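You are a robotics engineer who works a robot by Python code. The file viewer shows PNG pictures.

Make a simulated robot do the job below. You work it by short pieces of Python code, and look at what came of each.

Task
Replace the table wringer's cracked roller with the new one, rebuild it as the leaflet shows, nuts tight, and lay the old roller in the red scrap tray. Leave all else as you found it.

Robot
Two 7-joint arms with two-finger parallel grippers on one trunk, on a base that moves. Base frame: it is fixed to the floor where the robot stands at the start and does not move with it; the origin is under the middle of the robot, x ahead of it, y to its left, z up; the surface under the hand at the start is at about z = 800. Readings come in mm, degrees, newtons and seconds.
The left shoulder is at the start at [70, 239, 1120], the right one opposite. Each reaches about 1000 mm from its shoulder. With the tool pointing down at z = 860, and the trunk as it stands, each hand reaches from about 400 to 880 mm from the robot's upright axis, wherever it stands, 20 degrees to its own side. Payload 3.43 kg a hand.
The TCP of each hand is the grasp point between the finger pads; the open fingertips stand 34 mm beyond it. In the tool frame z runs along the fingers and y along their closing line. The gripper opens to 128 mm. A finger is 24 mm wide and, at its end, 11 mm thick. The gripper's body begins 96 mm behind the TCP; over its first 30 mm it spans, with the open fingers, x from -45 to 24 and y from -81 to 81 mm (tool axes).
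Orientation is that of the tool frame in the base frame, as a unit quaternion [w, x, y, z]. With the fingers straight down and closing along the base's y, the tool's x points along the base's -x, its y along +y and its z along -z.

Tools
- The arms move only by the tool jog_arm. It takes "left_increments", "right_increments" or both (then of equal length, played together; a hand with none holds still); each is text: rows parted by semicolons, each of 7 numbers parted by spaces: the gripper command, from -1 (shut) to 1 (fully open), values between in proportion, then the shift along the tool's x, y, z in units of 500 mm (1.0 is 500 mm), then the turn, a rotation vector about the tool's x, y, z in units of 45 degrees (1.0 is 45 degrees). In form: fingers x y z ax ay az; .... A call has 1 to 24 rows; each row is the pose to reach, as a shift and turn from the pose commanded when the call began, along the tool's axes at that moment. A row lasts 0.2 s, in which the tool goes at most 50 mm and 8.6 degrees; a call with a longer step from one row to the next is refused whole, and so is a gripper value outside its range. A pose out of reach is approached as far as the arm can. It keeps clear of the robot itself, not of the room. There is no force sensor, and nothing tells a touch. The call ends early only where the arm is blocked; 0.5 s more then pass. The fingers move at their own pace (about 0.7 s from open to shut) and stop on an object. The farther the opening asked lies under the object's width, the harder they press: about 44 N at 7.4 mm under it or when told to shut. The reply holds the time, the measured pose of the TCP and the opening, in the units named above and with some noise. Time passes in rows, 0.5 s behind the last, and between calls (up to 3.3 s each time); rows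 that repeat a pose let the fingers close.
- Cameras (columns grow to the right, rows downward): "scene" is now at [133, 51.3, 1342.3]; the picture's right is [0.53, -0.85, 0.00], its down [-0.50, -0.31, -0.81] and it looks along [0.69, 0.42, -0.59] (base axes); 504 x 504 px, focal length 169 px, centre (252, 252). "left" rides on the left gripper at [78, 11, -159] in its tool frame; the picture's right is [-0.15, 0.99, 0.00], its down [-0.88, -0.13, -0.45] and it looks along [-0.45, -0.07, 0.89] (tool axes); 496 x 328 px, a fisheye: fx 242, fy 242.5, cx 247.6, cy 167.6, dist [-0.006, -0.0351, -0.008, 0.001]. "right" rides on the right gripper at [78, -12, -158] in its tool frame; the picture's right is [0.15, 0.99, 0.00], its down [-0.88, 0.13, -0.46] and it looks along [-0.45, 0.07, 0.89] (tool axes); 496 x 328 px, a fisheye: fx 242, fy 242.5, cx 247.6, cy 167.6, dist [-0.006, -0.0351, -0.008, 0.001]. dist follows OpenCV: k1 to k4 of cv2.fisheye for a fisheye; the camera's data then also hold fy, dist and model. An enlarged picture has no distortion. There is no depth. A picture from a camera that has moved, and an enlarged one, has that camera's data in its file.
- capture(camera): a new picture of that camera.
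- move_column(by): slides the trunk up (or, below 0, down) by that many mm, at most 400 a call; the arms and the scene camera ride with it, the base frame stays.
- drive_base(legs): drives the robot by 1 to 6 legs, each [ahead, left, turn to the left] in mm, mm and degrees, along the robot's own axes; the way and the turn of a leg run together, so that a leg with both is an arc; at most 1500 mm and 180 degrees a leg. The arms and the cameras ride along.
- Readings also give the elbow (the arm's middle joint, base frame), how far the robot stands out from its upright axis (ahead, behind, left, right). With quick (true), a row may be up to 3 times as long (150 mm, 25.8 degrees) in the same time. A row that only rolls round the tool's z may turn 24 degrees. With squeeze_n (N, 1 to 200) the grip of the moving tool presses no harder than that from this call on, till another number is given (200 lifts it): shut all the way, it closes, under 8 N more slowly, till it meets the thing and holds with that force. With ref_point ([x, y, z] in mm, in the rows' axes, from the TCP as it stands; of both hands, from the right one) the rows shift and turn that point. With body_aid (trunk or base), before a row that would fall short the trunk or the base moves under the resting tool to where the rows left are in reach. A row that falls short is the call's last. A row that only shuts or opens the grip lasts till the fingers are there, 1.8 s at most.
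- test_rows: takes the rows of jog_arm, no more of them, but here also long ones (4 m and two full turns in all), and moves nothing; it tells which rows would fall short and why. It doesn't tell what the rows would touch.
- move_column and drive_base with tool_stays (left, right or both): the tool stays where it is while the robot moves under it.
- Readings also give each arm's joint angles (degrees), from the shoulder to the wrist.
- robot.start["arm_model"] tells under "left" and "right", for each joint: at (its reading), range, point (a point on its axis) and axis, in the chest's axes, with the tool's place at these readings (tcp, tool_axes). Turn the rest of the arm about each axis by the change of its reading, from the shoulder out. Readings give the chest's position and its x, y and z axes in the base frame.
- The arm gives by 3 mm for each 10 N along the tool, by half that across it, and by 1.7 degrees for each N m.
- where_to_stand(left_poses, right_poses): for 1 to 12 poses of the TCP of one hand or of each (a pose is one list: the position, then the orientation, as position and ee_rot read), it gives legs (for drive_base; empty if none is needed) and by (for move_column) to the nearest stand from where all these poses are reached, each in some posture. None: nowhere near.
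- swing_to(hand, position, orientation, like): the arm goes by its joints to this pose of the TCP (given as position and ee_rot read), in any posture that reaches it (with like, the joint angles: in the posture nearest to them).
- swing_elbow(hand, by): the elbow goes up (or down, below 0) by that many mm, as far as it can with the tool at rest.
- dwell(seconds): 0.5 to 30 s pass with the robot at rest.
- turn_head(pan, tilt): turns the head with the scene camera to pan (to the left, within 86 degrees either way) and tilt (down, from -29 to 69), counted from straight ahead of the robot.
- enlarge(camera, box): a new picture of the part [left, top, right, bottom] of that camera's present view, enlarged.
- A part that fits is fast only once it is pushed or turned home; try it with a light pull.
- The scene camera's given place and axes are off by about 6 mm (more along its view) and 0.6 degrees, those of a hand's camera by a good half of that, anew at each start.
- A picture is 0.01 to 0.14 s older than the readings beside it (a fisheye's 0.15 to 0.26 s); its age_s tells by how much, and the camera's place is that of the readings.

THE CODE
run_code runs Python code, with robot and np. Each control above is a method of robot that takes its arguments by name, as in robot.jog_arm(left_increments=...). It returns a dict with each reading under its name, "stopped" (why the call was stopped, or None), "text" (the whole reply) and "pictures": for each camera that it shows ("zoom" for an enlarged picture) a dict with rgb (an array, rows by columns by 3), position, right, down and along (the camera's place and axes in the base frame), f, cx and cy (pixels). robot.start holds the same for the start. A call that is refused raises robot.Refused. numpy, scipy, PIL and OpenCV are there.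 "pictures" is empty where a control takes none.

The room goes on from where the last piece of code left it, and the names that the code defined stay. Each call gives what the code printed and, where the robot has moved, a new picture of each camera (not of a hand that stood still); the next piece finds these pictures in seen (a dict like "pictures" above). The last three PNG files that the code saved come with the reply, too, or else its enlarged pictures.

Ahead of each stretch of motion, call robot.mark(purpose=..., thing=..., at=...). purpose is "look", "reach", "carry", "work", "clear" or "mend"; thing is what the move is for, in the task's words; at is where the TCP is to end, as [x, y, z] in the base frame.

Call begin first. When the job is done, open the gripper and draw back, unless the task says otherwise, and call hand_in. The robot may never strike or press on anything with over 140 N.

Request:
begin()

```text
The code runs in /workdir/runs/start0.
clock: 0.0
left_position: [368.9, 563.8, 1126.8]
left_ee_rot: [0.0, 0.0, 1.0, -0.001]
left_grip_width: 128.1
left_joint angles: [18.8, 120.0, -6.7, 109.5, 121.4, -92.9, 13.6]
left_elbow: [32.6, 614.7, 1329.9]
right_position: [702.2, 9.8, 1117.6]
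right_ee_rot: [-0.001, 0.0, 1.0, 0.0]
right_grip_width: 127.8
right_joint angles: [106.2, 2.9, -79.6, 53.5, -83.2, 108.3, -126.8]
right_elbow: [480.1, -230.8, 1242.1]
trunk travel left (down, up): [-600.0, 340.0]
robot x, y, heading: [0.6, 0.5, 0.0]
stands out: [757.0, 299.0, 695.0, 308.0]
chest position: [3.3, 3.0, 1119.6]
chest axes: [[1.0, 0.0, -0.0034], [0.0, 1.0, -0.0021], [0.0034, 0.0021, 1.0]]
head pan, tilt: [31.7, 36.0]
at 0 s; pictures: scene, right, left
```

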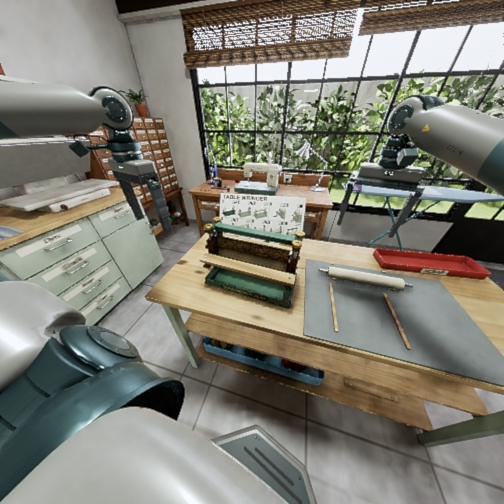

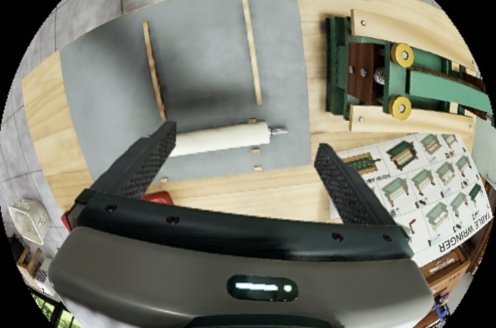

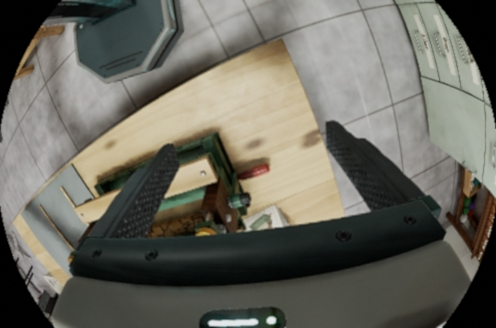

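```python
from PIL import Image
def save(p,name):
    Image.fromarray(p['rgb']).save(name)
r=robot.enlarge(camera='scene',box=[215,185,310,240]); p=r['pictures']['zoom']; print({k:v for k,v in p.items() if k!='rgb'},p['rgb'].shape); save(p,'a.png')
r=robot.enlarge(camera='scene',box=[195,210,315,320]); p=r['pictures']['zoom']; save(p,'b.png')
r=robot.enlarge(camera='right',box=[330,125,496,270]); p=r['pictures']['zoom']; save(p,'c.png')
print(robot.start.keys())
```

```text
{'position': array([ 133. ,   51.3, 1342.3]), 'right': array([ 0.5254, -0.8509,  0.    ]), 'down': array([-0.5025, -0.3103, -0.807 ]), 'along': array([ 0.6866,  0.4239, -0.5906]), 'f': 897.6, 'cx': 196.3, 'cy': 461.6, 'age_s': 0.039} (504, 504, 3)
dict_keys(['stopped', 'text', 'clock', 'left_position', 'left_ee_rot', 'left_grip_width', 'left_joint angles', 'left_elbow', 'right_position', 'right_ee_rot', 'right_grip_width', 'right_joint angles', 'right_elbow', 'trunk travel left (down, up)', 'robot x, y, heading', 'stands out', 'chest position', 'chest axes', 'head pan, tilt', 'pictures', 'arm_model'])
at 0 s; pictures: a.png, b.png, c.png
```

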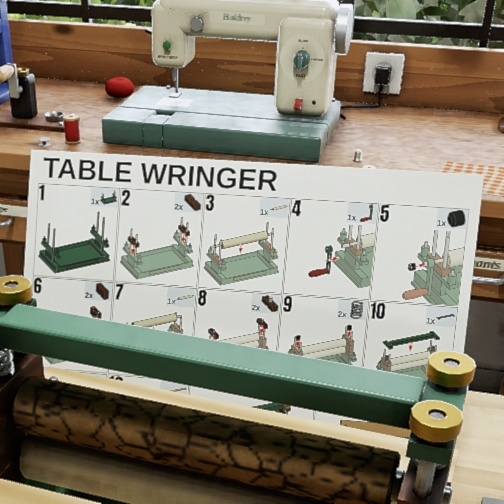

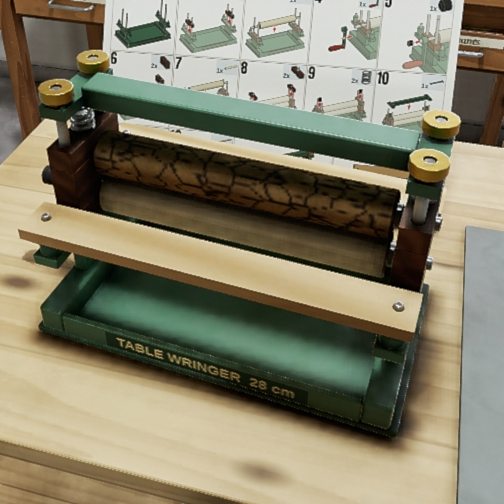

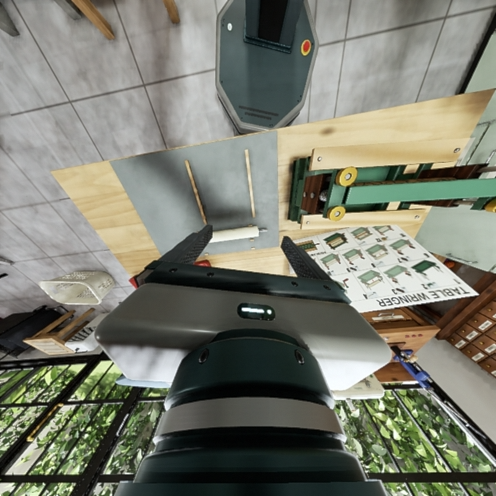

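```python
print({k:v for k,v in p.items() if k!='rgb'},p['rgb'].shape)
print(r['text'])
for c in ['scene','left','right']:
    print(c,{k:v for k,v in robot.start['pictures'][c].items() if k!='rgb'})
print(robot.start['arm_model'])
r=robot.enlarge(camera='right',box=[340,130,440,230]); p=r['pictures']['zoom']; save(p,'a.png');print({k:v for k,v in p.items() if k!='rgb'},p['rgb'].shape)
r=robot.enlarge(camera='right',box=[320,10,440,130]); p=r['pictures']['zoom']; save(p,'b.png');print({k:v for k,v in p.items() if k!='rgb'},p['rgb'].shape)
```

```text
{'position': array([ 621.9,   -2.3, 1274.6]), 'right': array([-0.1462,  0.9893, -0.002 ]), 'down': array([0.8806, 0.131 , 0.4554]), 'along': array([ 0.4508,  0.0648, -0.8903]), 'f': 115.7, 'cx': 247.8, 'cy': 247.8, 'age_s': 0.185} (496, 496, 3)
0.48 times; it has an f, cx and cy of its own
scene {'position': array([ 133. ,   51.3, 1342.3]), 'right': array([ 0.5254, -0.8509,  0.    ]), 'down': array([-0.5025, -0.3103, -0.807 ]), 'along': array([ 0.6866,  0.4239, -0.5906]), 'f': 169.2, 'cx': 252.0, 'cy': 252.0, 'age_s': 0.039}
left {'position': array([ 293. ,  574.3, 1286. ]), 'right': array([ 1.463e-01,  9.892e-01, -5.000e-04]), 'down': array([ 0.8815, -0.1301,  0.4538]), 'along': array([ 0.4489, -0.0669, -0.891 ]), 'f': 242.0, 'cx': 247.6, 'cy': 167.6, 'fy': 242.5, 'dist': array([-0.006 , -0.0351, -0.008 ,  0.001 ]), 'model': 'fisheye', 'age_s': 0.17}
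right {'position': array([ 621.9,   -2.3, 1274.6]), 'right': array([-0.1462,  0.9893, -0.002 ]), 'down': array([0.8806, 0.131 , 0.4554]), 'along': array([ 0.4508,  0.0648, -0.8903]), 'f': 242.0, 'cx': 247.6, 'cy': 167.6, 'fy': 242.5, 'dist': array([-0.006 , -0.0351, -0.008 ,  0.001 ]), 'model': 'fisheye', 'age_s': 0.185}
{'left': {'at': [18.77, 120.04, -6.74, 109.49, 121.38, -92.88, 13.55], 'range': [[-66.0, 170.0], [-23.0, 147.0], [-147.0, 147.0], [2.0, 144.0], [-164.0, 164.0], [-115.0, 115.0], [-172.0, 172.0]], 'point': [[66.2, 160.9, 0.9], [66.2, 237.1, 1.1], [45.3, 348.2, 62.2], [28.3, 609.4, 212.1], [138.4, 611.5, 235.1], [360.6, 558.0, 247.8], [360.9, 558.2, 192.8]], 'axis': [[0.0, -1.0, -0.0021], [0.9457, -0.0007, 0.325], [0.1627, -0.8646, -0.4753], [0.1683, 0.499, -0.8501], [-0.9708, 0.2335, -0.0552], [-0.2336, -0.9723, -0.0045], [-0.0059, -0.0032, 1.0]], 'slides': [False, False, False, False, False, False, False], 'tcp': [362.0, 558.8, 11.8], 'tool_axes': [[-1.0, -0.0007, -0.0059], [-0.0007, 1.0, 0.0032], [0.0059, 0.0032, -1.0]]}, 'right': {'at': [106.25, 2.9, -79.6, 53.54, -83.21, 108.34, -126.76], 'range': [[-66.0, 170.0], [-23.0, 147.0], [-147.0, 147.0], [2.0, 144.0], [-164.0, 164.0], [-115.0, 115.0], [-172.0, 172.0]], 'point': [[66.2, -165.7, 0.2], [66.2, -241.8, 0.1], [189.4, -248.4, 36.4], [476.5, -231.7, 127.3], [562.7, -170.3, 165.5], [692.4, 3.5, 238.8], [692.7, 3.6, 183.8]], 'axis': [[0.0, -1.0, -0.0021], [0.283, 0.002, -0.9591], [0.9579, -0.0513, 0.2825], [-0.2871, -0.1823, 0.9404], [0.5665, 0.7593, 0.3202], [-0.8009, 0.5988, -0.0027], [0.0056, 0.003, -1.0]], 'slides': [False, False, False, False, False, False, False], 'tcp': [693.7, 4.2, 2.8], 'tool_axes': [[-1.0, 0.0004, -0.0056], [0.0004, 1.0, 0.003], [0.0056, 0.003, -1.0]]}}
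{'position': array([ 621.9,   -2.3, 1274.6]), 'right': array([-0.1462,  0.9893, -0.002 ]), 'down': array([0.8806, 0.131 , 0.4554]), 'along': array([ 0.4508,  0.0648, -0.8903]), 'f': 709.9, 'cx': -286.2, 'cy': 195.6, 'age_s': 0.185} (496, 496, 3)
{'position': array([ 621.9,   -2.3, 1274.6]), 'right': array([-0.1462,  0.9893, -0.002 ]), 'down': array([0.8806, 0.131 , 0.4554]), 'along': array([ 0.4508,  0.0648, -0.8903]), 'f': 400.7, 'cx': -124.9, 'cy': 534.0, 'age_s': 0.185} (496, 496, 3)
at 0 s; pictures: a.png, b.png
```

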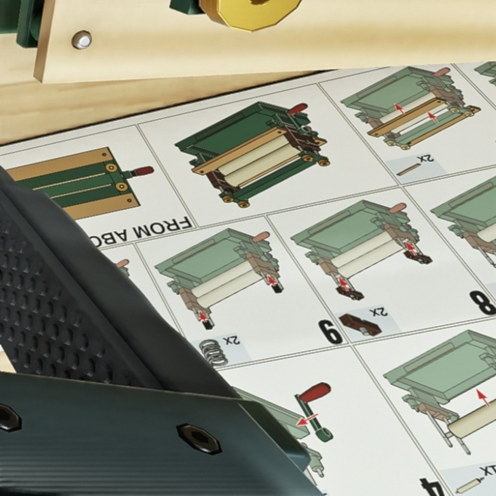

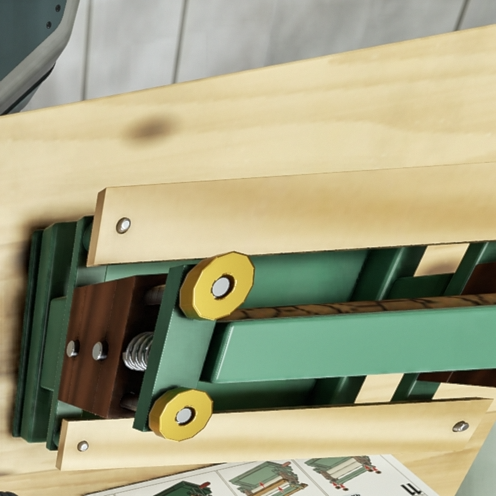

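```python
import cv2
def zoom(cam,box,name=None,rot=False,scale=1):
    r=robot.enlarge(camera=cam,box=[int(b) for b in box]); p=r['pictures']['zoom']
    if name:
        im=p['rgb']
        if rot: im=im[::-1,::-1]
        if scale!=1: im=cv2.resize(np.ascontiguousarray(im),None,fx=scale,fy=scale,interpolation=cv2.INTER_CUBIC)
        Image.fromarray(np.ascontiguousarray(im)).save(name)
    return p
p1=zoom('right',[335,135,395,195],'a.png',True,2)
p2=zoom('right',[390,130,460,200],'b.png',True,2)
p3=zoom('right',[400,180,480,260],'c.png',True,2)
```

```text
at 0 s; pictures: a.png, b.png, c.png
```

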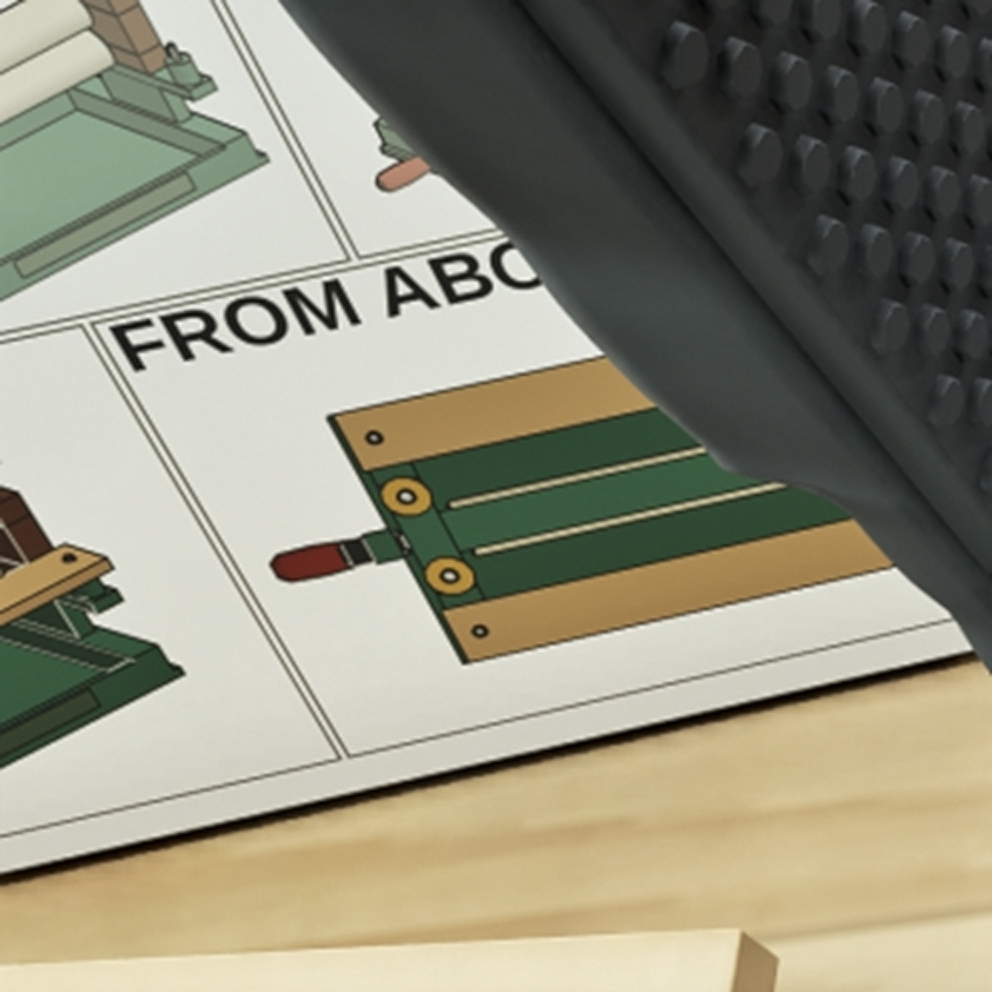

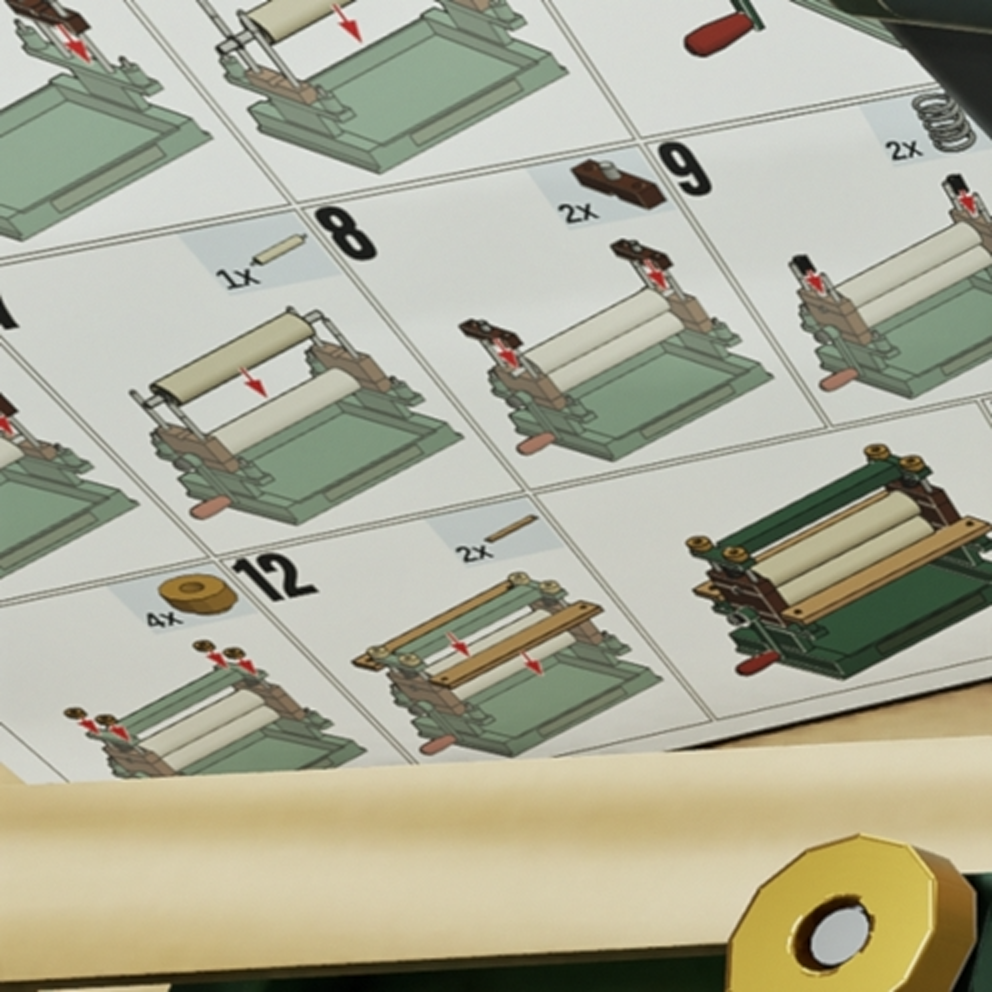

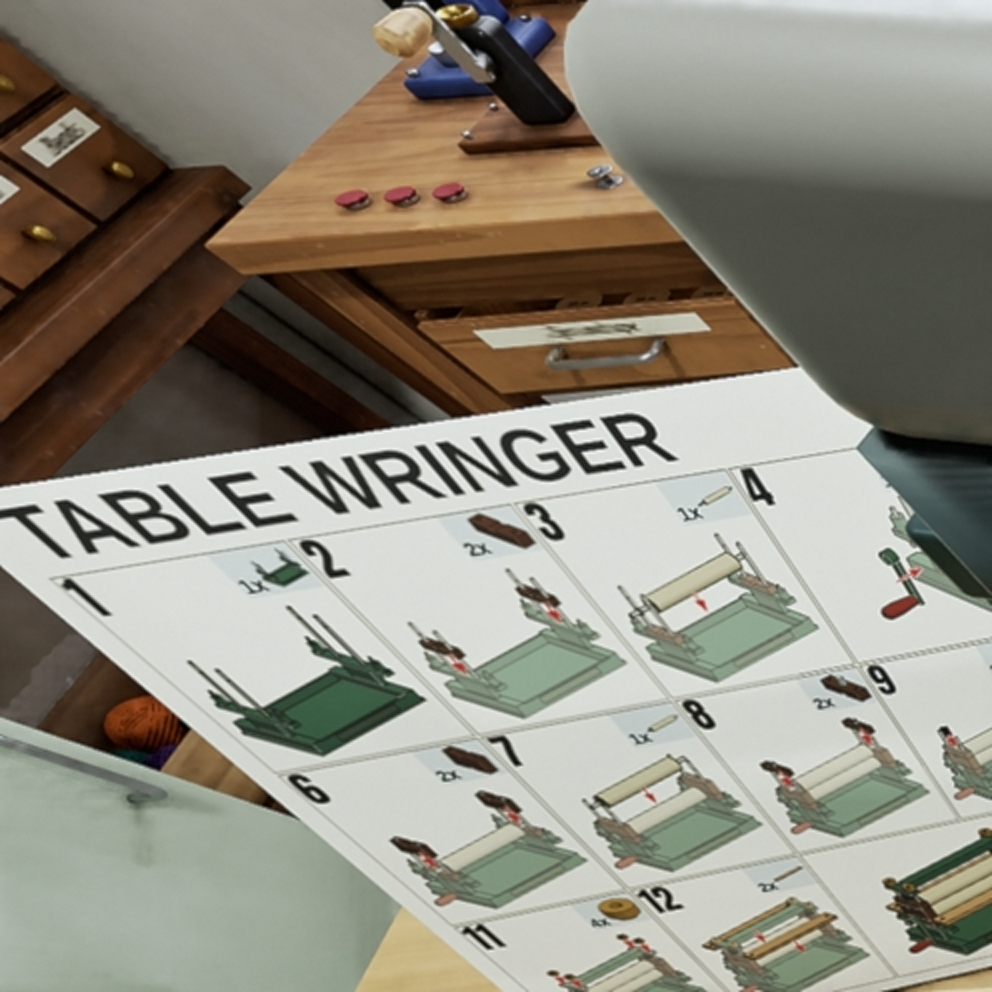

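```python
p1=zoom('scene',[262,207,292,237],'a.png',False,2)
p2=zoom('scene',[280,205,310,235],'b.png',False,2)
p3=zoom('right',[385,165,425,205],'c.png',True,2)
```

```text
at 0 s; pictures: a.png, b.png, c.png
```

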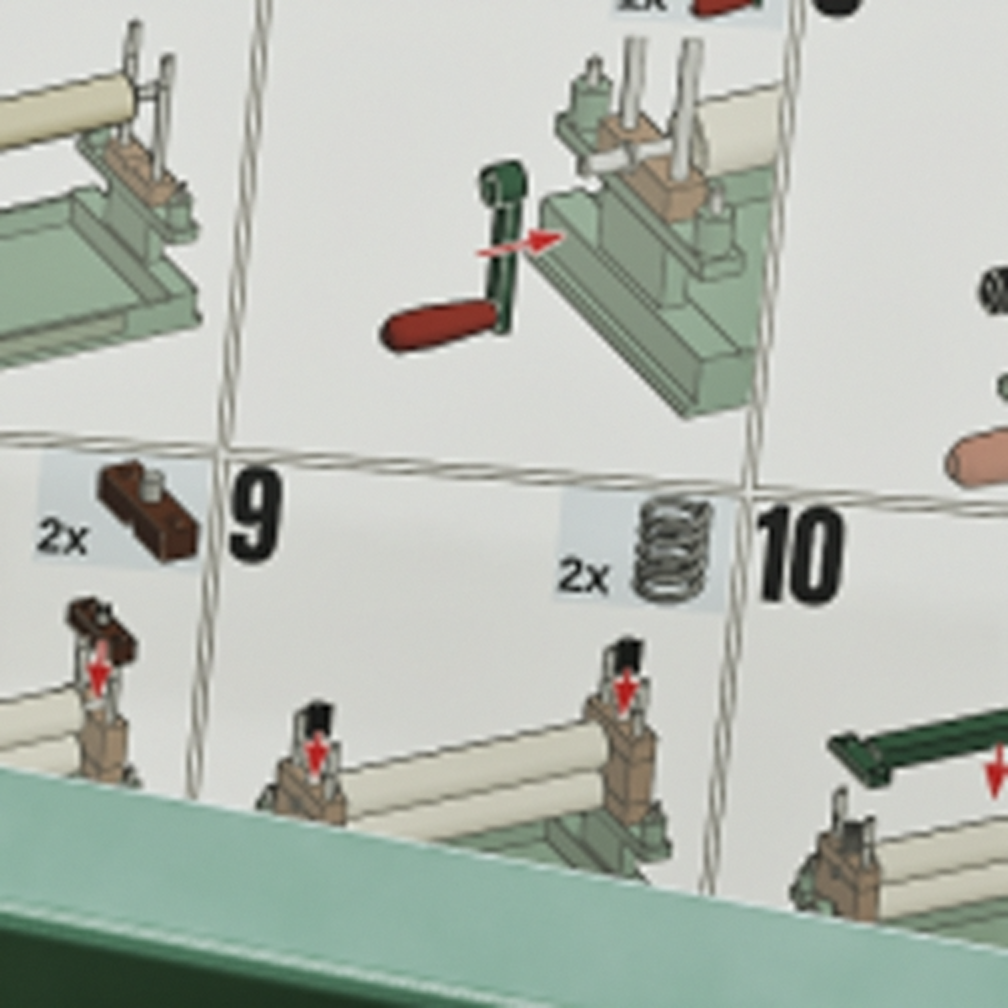

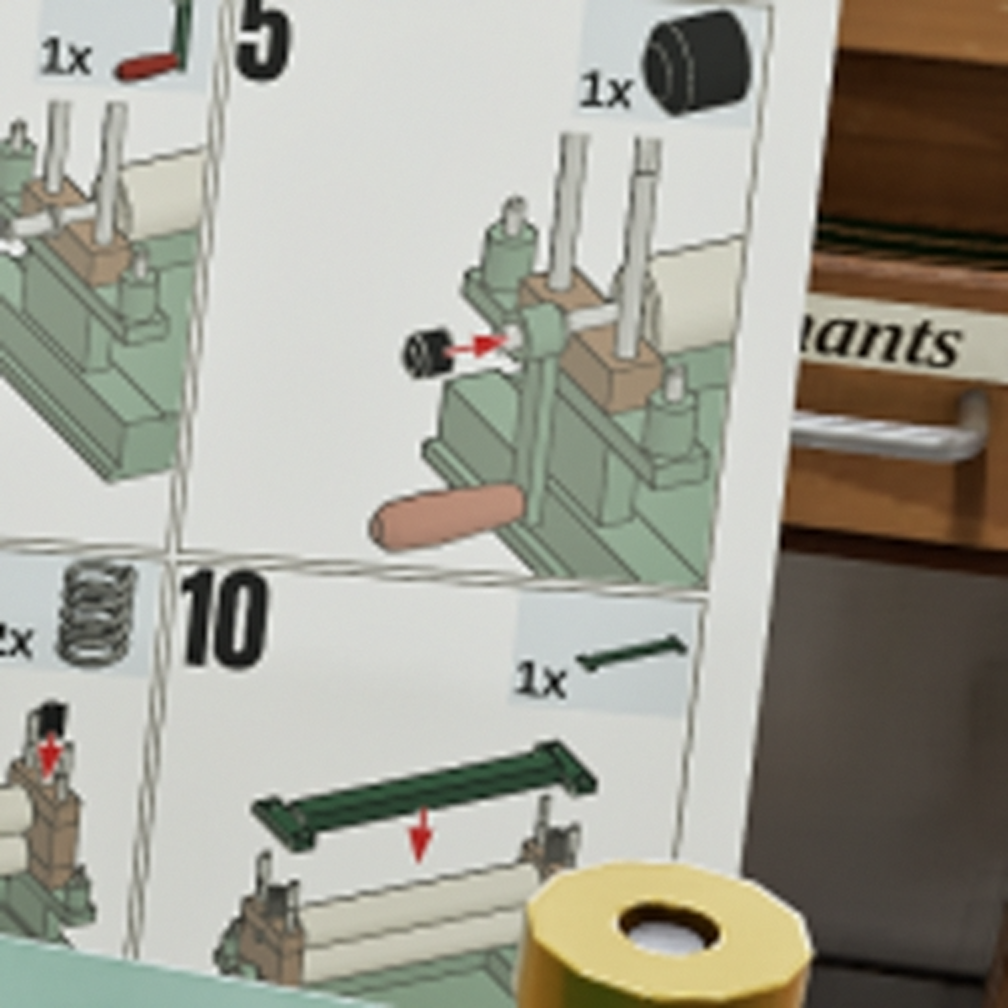

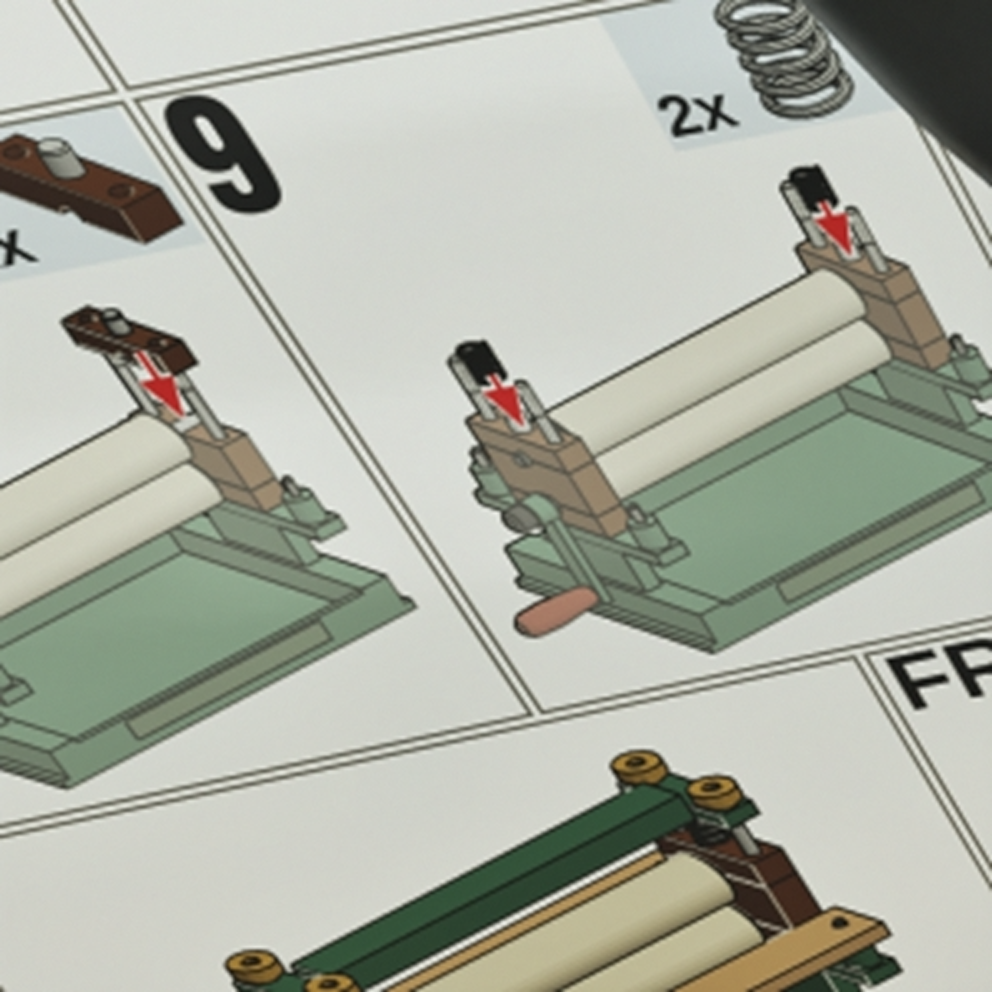

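```python
p1=zoom('scene',[195,215,245,265],'a.png',False,2)
p2=zoom('scene',[270,230,320,280],'b.png',False,2)
p3=zoom('scene',[300,230,504,400],'c.png',False,2)
```

```text
at 0 s; pictures: a.png, b.png, c.png
```

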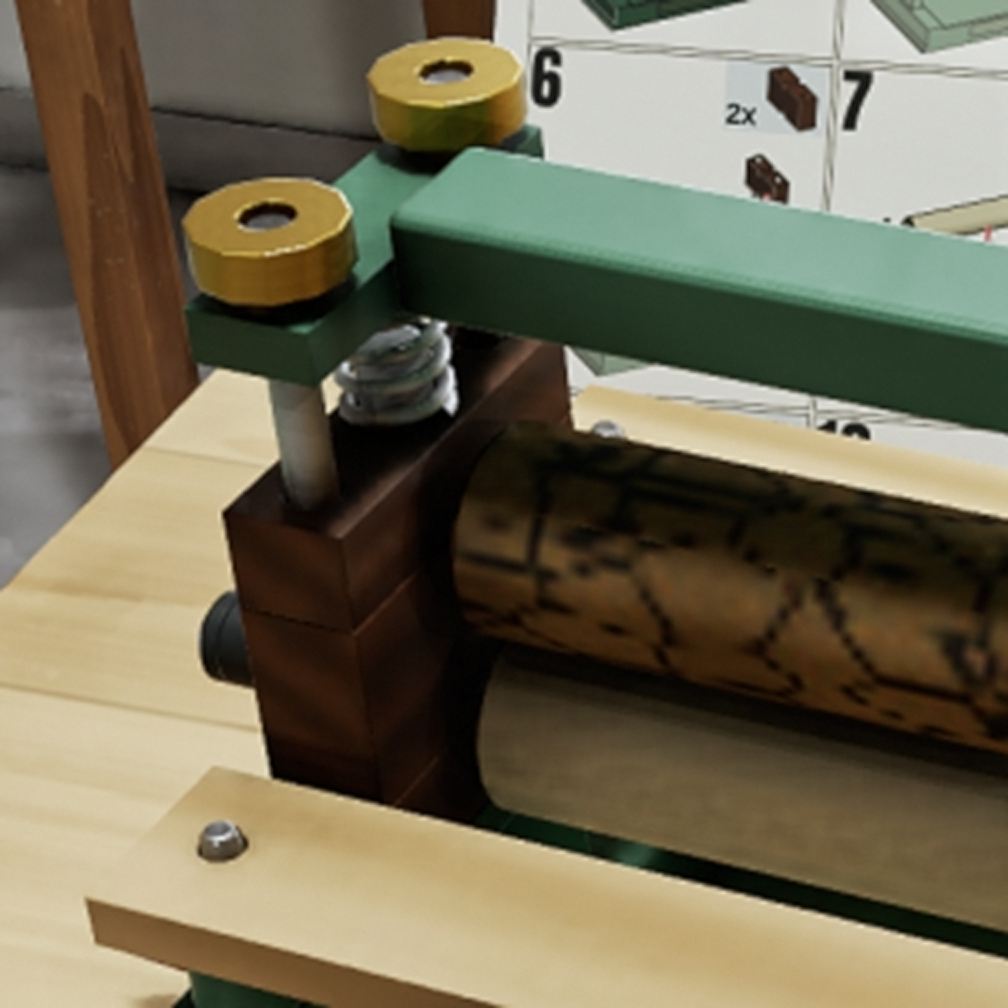

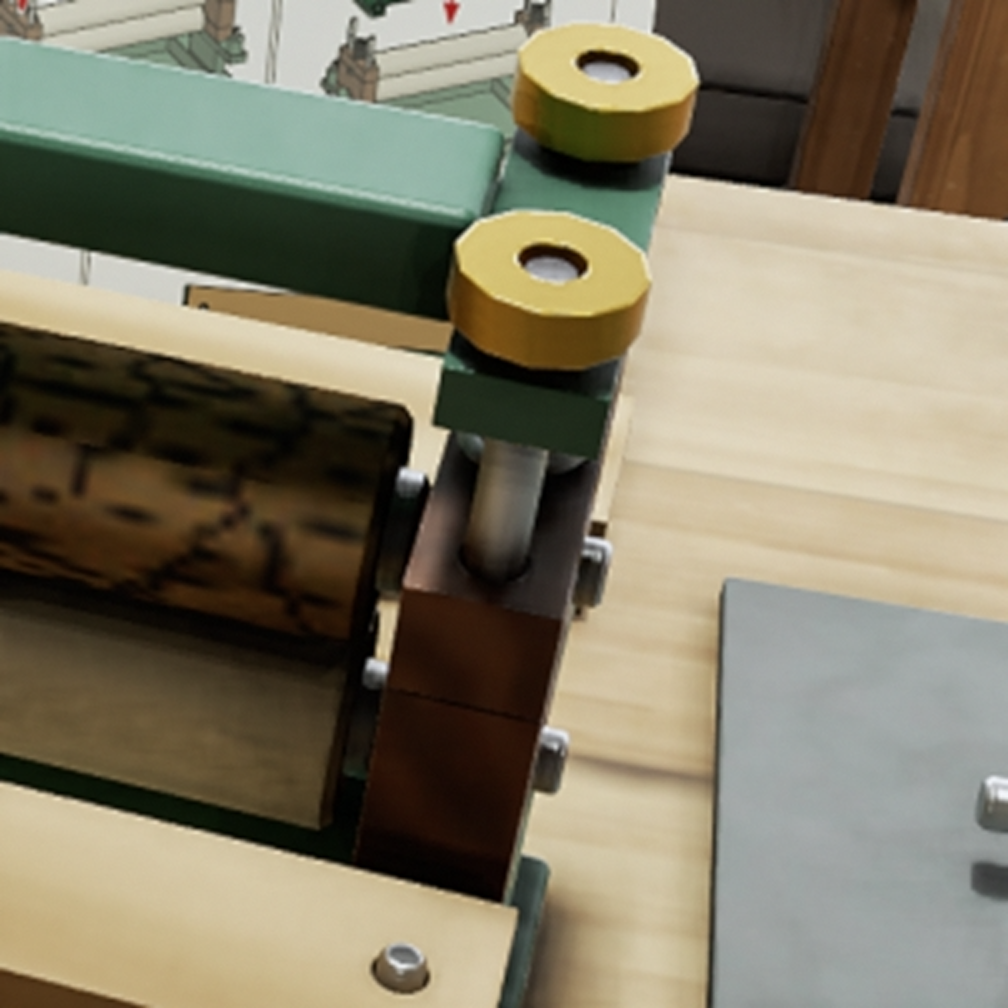

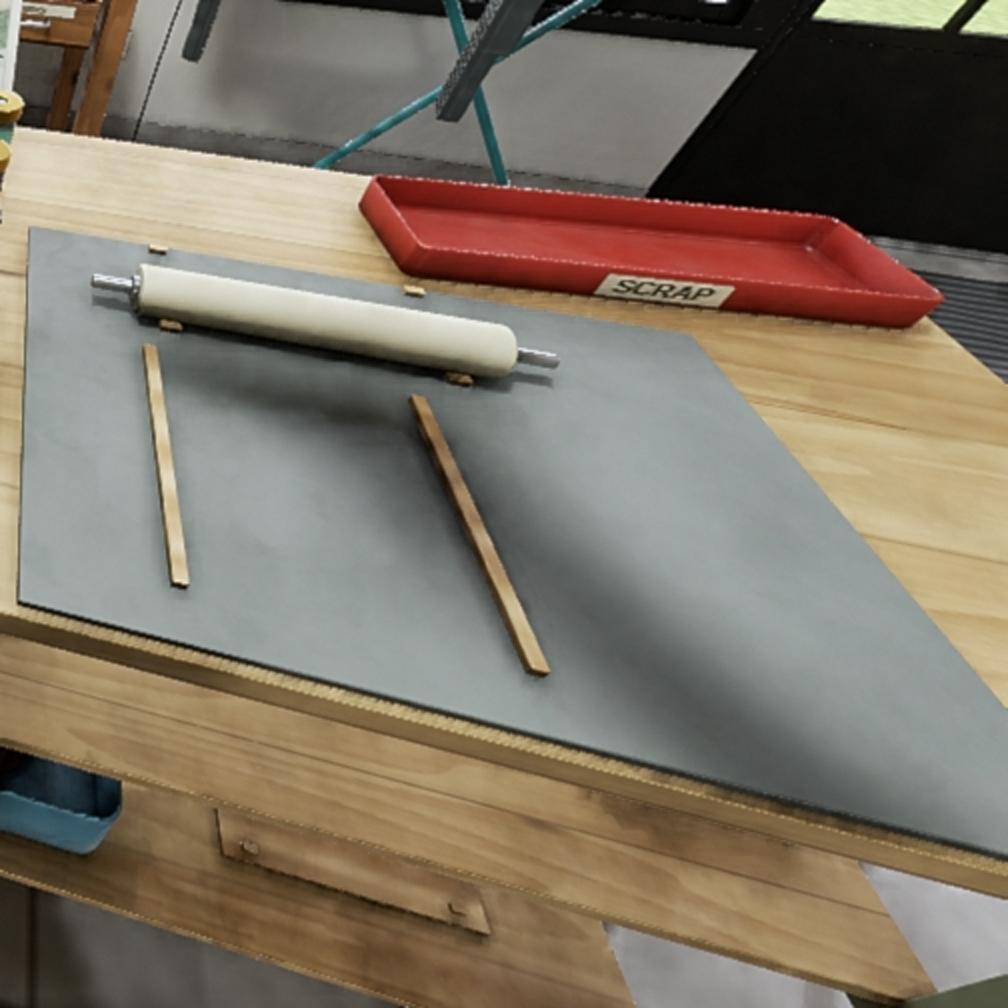

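```python
def ray(p,u,v):
    x=(u-p['cx'])/p['f']; y=(v-p['cy'])/p.get('fy',p['f'])
    if p.get('model')=='fisheye':
        td=np.hypot(x,y); k=p['dist']; t=td
        for i in range(30):
            g=t*(1+k[0]*t**2+k[1]*t**4+k[2]*t**6+k[3]*t**8)-td
            t-=g/(1+3*k[0]*t**2+5*k[1]*t**4+7*k[2]*t**6+9*k[3]*t**8)
        d=np.array([np.sin(t)*x/td,np.sin(t)*y/td,np.cos(t)])
    else: d=np.array([x,y,1.])
    d=d[0]*p['right']+d[1]*p['down']+d[2]*p['along']
    return np.array(p['position'],float),d/np.linalg.norm(d)
def proj(p,X):
    X=np.atleast_2d(np.array(X,float))-p['position']
    x=X@p['right'];y=X@p['down'];z=X@p['along']
    if p.get('model')=='fisheye':
        r=np.hypot(x,y);t=np.arctan2(r,z);k=p['dist']
        td=t*(1+k[0]*t**2+k[1]*t**4+k[2]*t**6+k[3]*t**8)
        o=np.c_[p['cx']+p['f']*td*x/r,p['cy']+p['fy']*td*y/r]
    else: o=np.c_[p['cx']+p['f']*x/z,p['cy']+p['f']*y/z]
    return o[0] if len(o)==1 else o
def tri(*obs):
    A=np.zeros((3,3));b=np.zeros(3);rs=[]
    for p,u,v in obs:
        o,d=ray(p,u,v);M=np.eye(3)-np.outer(d,d);A+=M;b+=M@o;rs.append((o,M))
    X=np.linalg.solve(A,b)
    return X,[round(float(np.linalg.norm(M@(X-o))),1) for o,M in rs]
def onz(p,u,v,z):
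    o,d=ray(p,u,v);return o+d*(z-o[2])/d[2]
np.set_printoptions(precision=1,suppress=True)
S0=zoom('scene',[195,210,315,330],'a.png',False,2)
R0=zoom('right',[330,20,440,135],'b.png',False,2)
L0=zoom('left',[130,120,290,260],'c.png',False,2)
S0m=zoom('scene',[300,230,504,400]); S0L=zoom('scene',[195,215,245,265]); S0R=zoom('scene',[270,230,320,280])
```

```text
at 0 s; pictures: a.png, b.png, c.png
```

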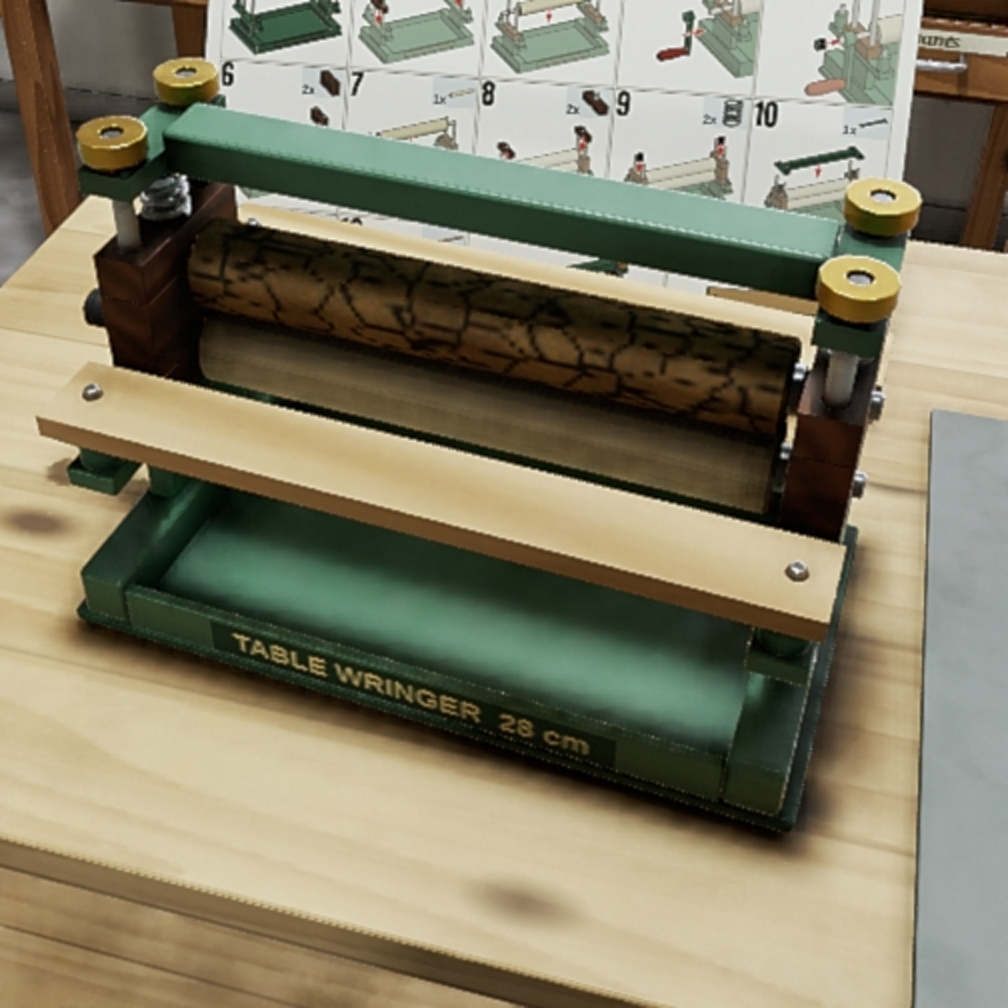

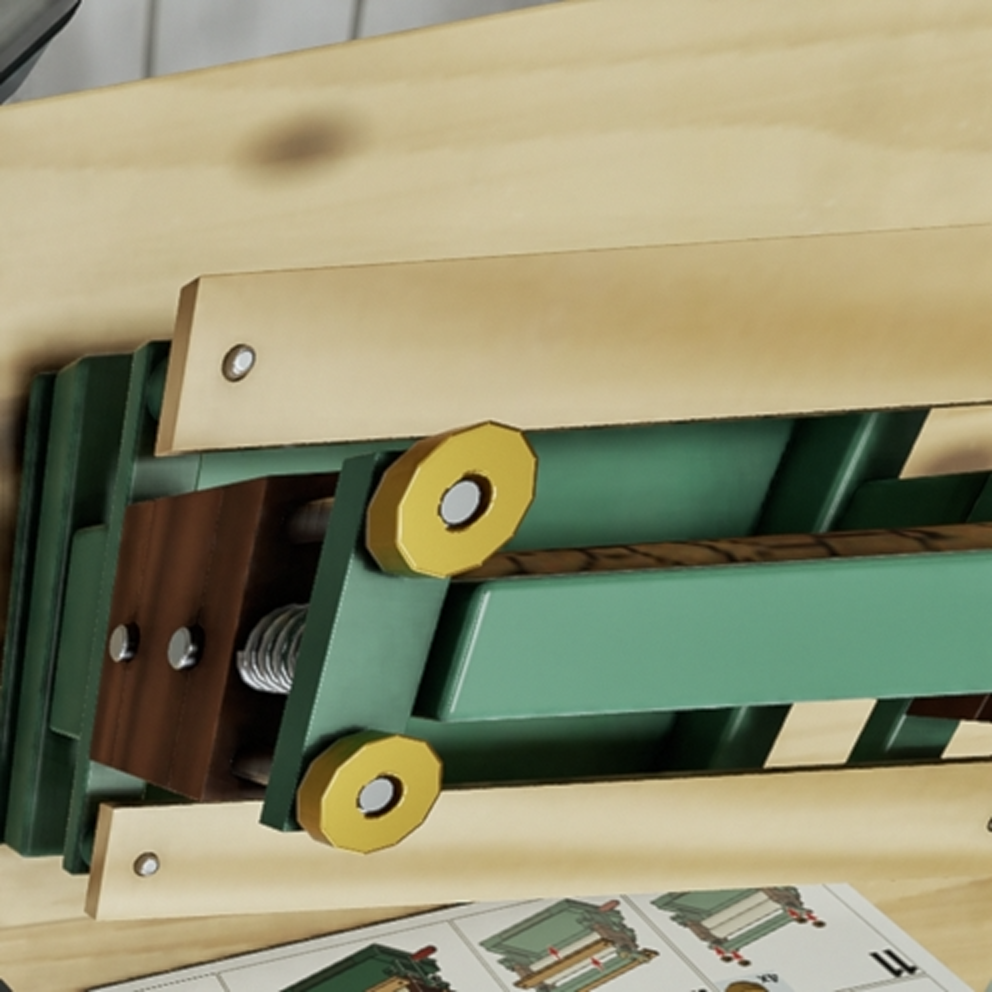

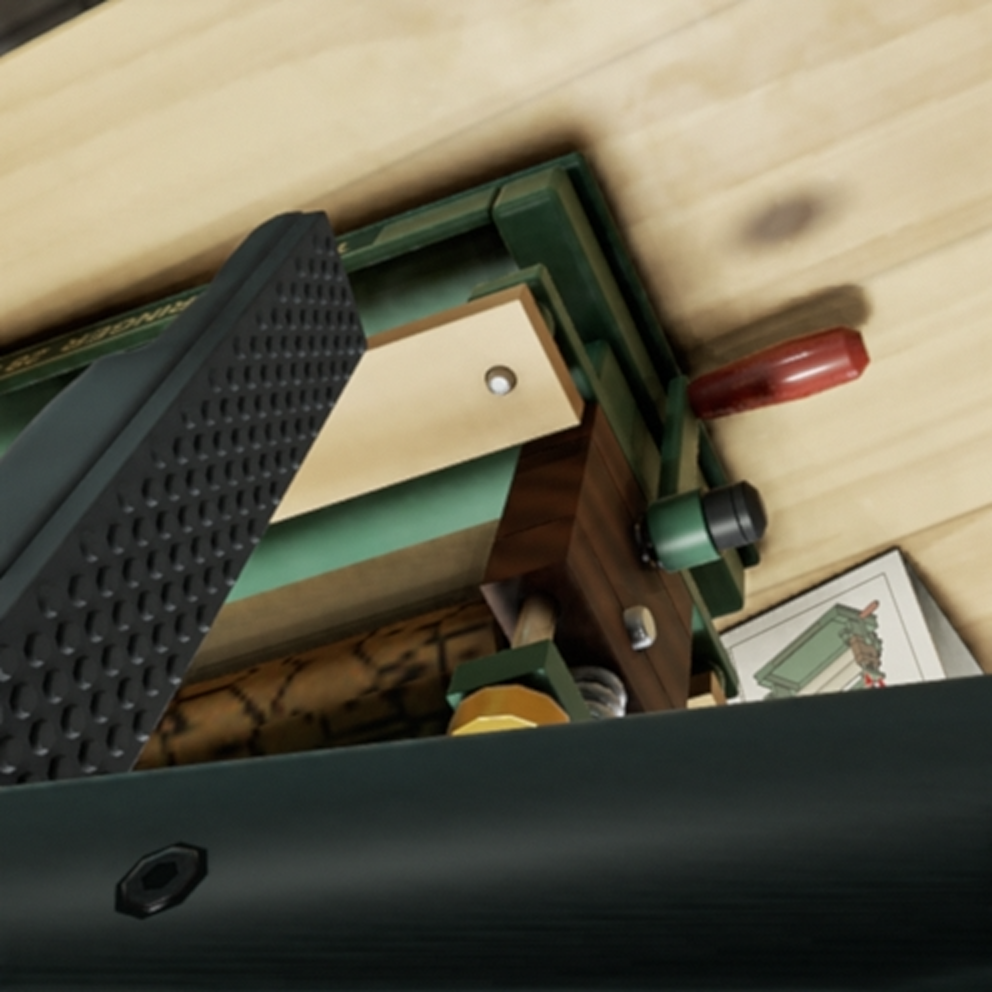

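```python
def h(p,u,v,s=2): return (p,(u+0.5)/s-0.5,(v+0.5)/s-0.5)
print('nutFR',tri(h(S0R,552,263),h(R0,467,500)))
print('nutBR',tri(h(S0R,608,65),h(R0,382,795)))
print('pinFR',tri(h(S0R,402,957),h(R0,243,359)))
print('pinFL',tri(h(S0L,221,833),h(L0,501,385)))
print('knot R',tri(h(S0,520,900),h(R0,300,146)))
print('knot L',tri(h(S0,40,522),h(L0,780,220)))
print('axle up R',tri(h(S0R,603,573),h(R0,180,649)))
print('axle lo R',tri(h(S0R,561,762),h(R0,119,642)))
print('board corner FL',tri(h(S0L,87,898),h(L0,520,301)), tri(h(S0L,215,768),h(L0,580,422)))
print('board corner FR',tri(h(S0,826,622),h(R0,200,277)),tri(h(S0R,517,908),h(R0,172,449)))
R0b=zoom('right',[420,55,496,135],'b.png',False,2)
R0m=zoom('right',[130,10,310,190],'c.png',False,2)
```

```text
nutFR (array([ 580.3,  160.2, 1053.5]), [2.9, 2.9])
nutBR (array([ 638.9,  171.4, 1055.7]), [3.5, 3.5])
pinFR (array([537. , 153. , 946.5]), [2.0, 2.0])
pinFL (array([473.3, 473.1, 942.9]), [5.3, 5.3])
knot R (array([435. , 214.6, 804.7]), [3.7, 3.7])
knot L (array([488. , 557.9, 806.9]), [6.5, 6.5])
axle up R (array([613.5, 150.5, 975.6]), [1.9, 1.9])
axle lo R (array([613.2, 150.8, 932.5]), [1.9, 1.9])
board corner FL (array([448.4, 484.1, 939.7]), [5.2, 5.2]) (array([491.4, 493. , 939.1]), [5.3, 5.3])
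board corner FR (array([519.9, 134.6, 942.1]), [1.6, 1.6]) (array([560.4, 141.8, 944.3]), [1.7, 1.7])
at 0 s; pictures: b.png, c.png
```

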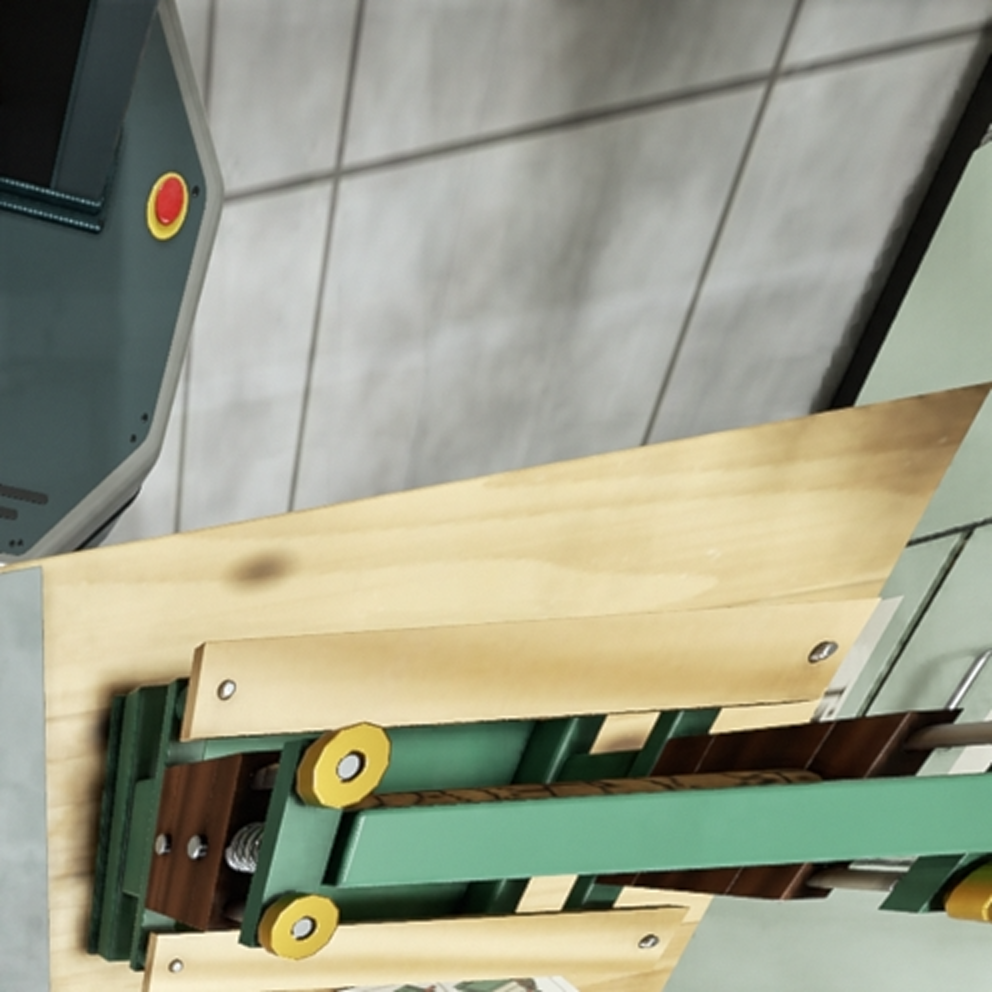

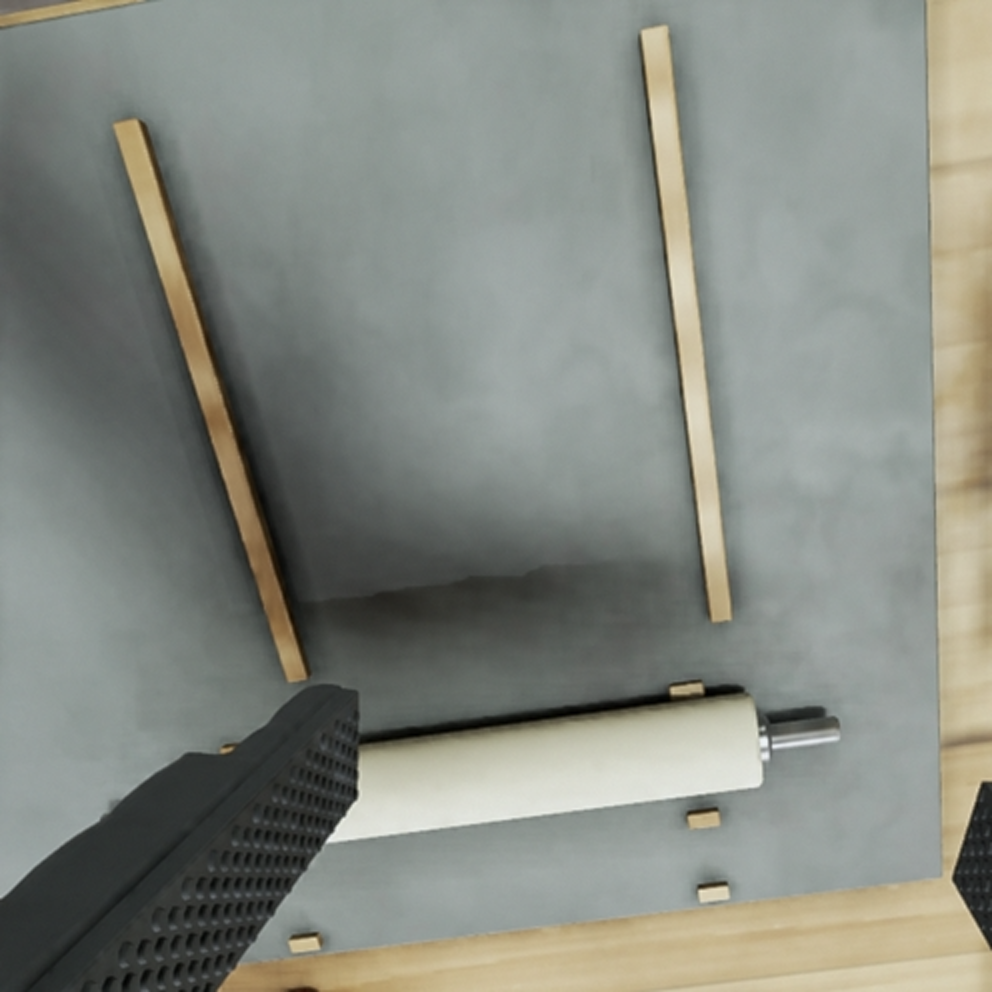

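```python
sc=robot.start['pictures']['scene']
print('batten1 near',tri(h(S0m,180,584),h(R0m,654,29)))
print('batten1 far',tri(h(S0m,149,345),h(R0m,721,620)))
print('batten2 near',tri(h(S0m,540,672),h(R0m,126,122)))
print('batten2 far',tri(h(S0m,417,396),h(R0m,297,680)))
print('roller L tip',tri(h(S0m,93,281),h(R0m,838,728)))
print('mat BL',tri(h(S0m,30,228),h(R0m,941,877)))
print('chock',tri(h(S0m,158,247),h(R0m,713,893)),tri(h(S0m,414,288),h(R0m,305,944)),tri(h(S0m,171,323),h(R0m,687,690)))
for n,(u,v,z) in dict(matFL=(19,602,805),matBR=(693,337,805),trayFL=(410,273,803),trayFR=(910,326,803),trayTopFL=(420,249,835),trayTopFR=(942,297,835),trayTopBL=(374,177,835),trayTopBR=(832,216,835),rollR=(557,361,826),rollL=(93,281,826)).items():
    print(n,onz(*h(S0m,u,v),z))
print('table FL',onz(sc,146,297,803),'BL',onz(sc,205,235,803),'FR',onz(sc,503,385,803))
print('beam top FR',tri(h(S0R,476,220),h(R0,488,588)),'BR',tri(h(S0R,499,133),h(R0,449,719)))
print('plate corner',tri(h(S0R,611,396),h(R0,375,456)),tri(h(S0R,602,455),h(R0,345,458)))
print('cap corner',tri(h(S0R,561,617),h(R0,268,477)))
print('nutFL',onz(*h(S0L,268,214),1053),'nutBL',onz(*h(S0L,447,70),1054))
print('nutFR',onz(*h(S0R,552,263),1053),'nutBR',onz(*h(S0R,608,65),1054))
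p=zoom('scene',[130,180,330,380],'a.png',False,2); S0w=p
p=zoom('left',[170,20,370,220],'b.png',False,2); L0w=p
```

```text
batten1 near (array([517.1, -25.3, 821.5]), [1.5, 1.5])
batten1 far (array([713.6,  33.6, 831.5]), [0.3, 0.3])
batten2 near (array([ 570.9, -213.8,  821.2]), [3.9, 3.9])
batten2 far (array([ 767.7, -152. ,  830.1]), [2.8, 2.8])
roller L tip (array([749. ,  91.4, 847.5]), [0.8, 0.8])
mat BL (array([824.1, 165.3, 823.7]), [1.9, 1.9])
chock (array([842.5,  52.2, 836.9]), [0.9, 0.9]) (array([ 900.2, -148. ,  838. ]), [2.8, 2.8]) (array([745.1,  23.4, 835.7]), [0.1, 0.1])
matFL [461.1  57.8 805. ]
matBR [1005.7 -372.8  805. ]
trayFL [ 977.4 -161.9  803. ]
trayFR [1129.1 -543.4  803. ]
trayTopFL [ 972.1 -157.5  835. ]
trayTopFR [1135.6 -546.8  835. ]
trayTopBL [1086.2 -117.8  835. ]
trayTopBR [1246.6 -505.5  835. ]
rollR [ 877.2 -254.8  826. ]
rollL [776.1  93.9 826. ]
table FL [282.9 637.  803. ] BL [758.7 783.2 803. ] FR [ 604.5 -425.2  803. ]
beam top FR (array([ 594.1,  177. , 1048.4]), [2.7, 2.7]) BR (array([ 620.8,  183. , 1048.7]), [2.9, 2.9])
plate corner (array([ 572.8,  146. , 1038.9]), [2.5, 2.5]) (array([ 572. ,  145.5, 1028.6]), [2.2, 2.2])
cap corner (array([572.2, 146.8, 996. ]), [2.0, 2.0])
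nutFL [ 524.8  482.4 1053. ] nutBL [ 587.   493.7 1054. ]
nutFR [ 584.1  163.4 1053. ] nutBR [ 646.3  175.8 1054. ]
at 0 s; pictures: a.png, b.png
```

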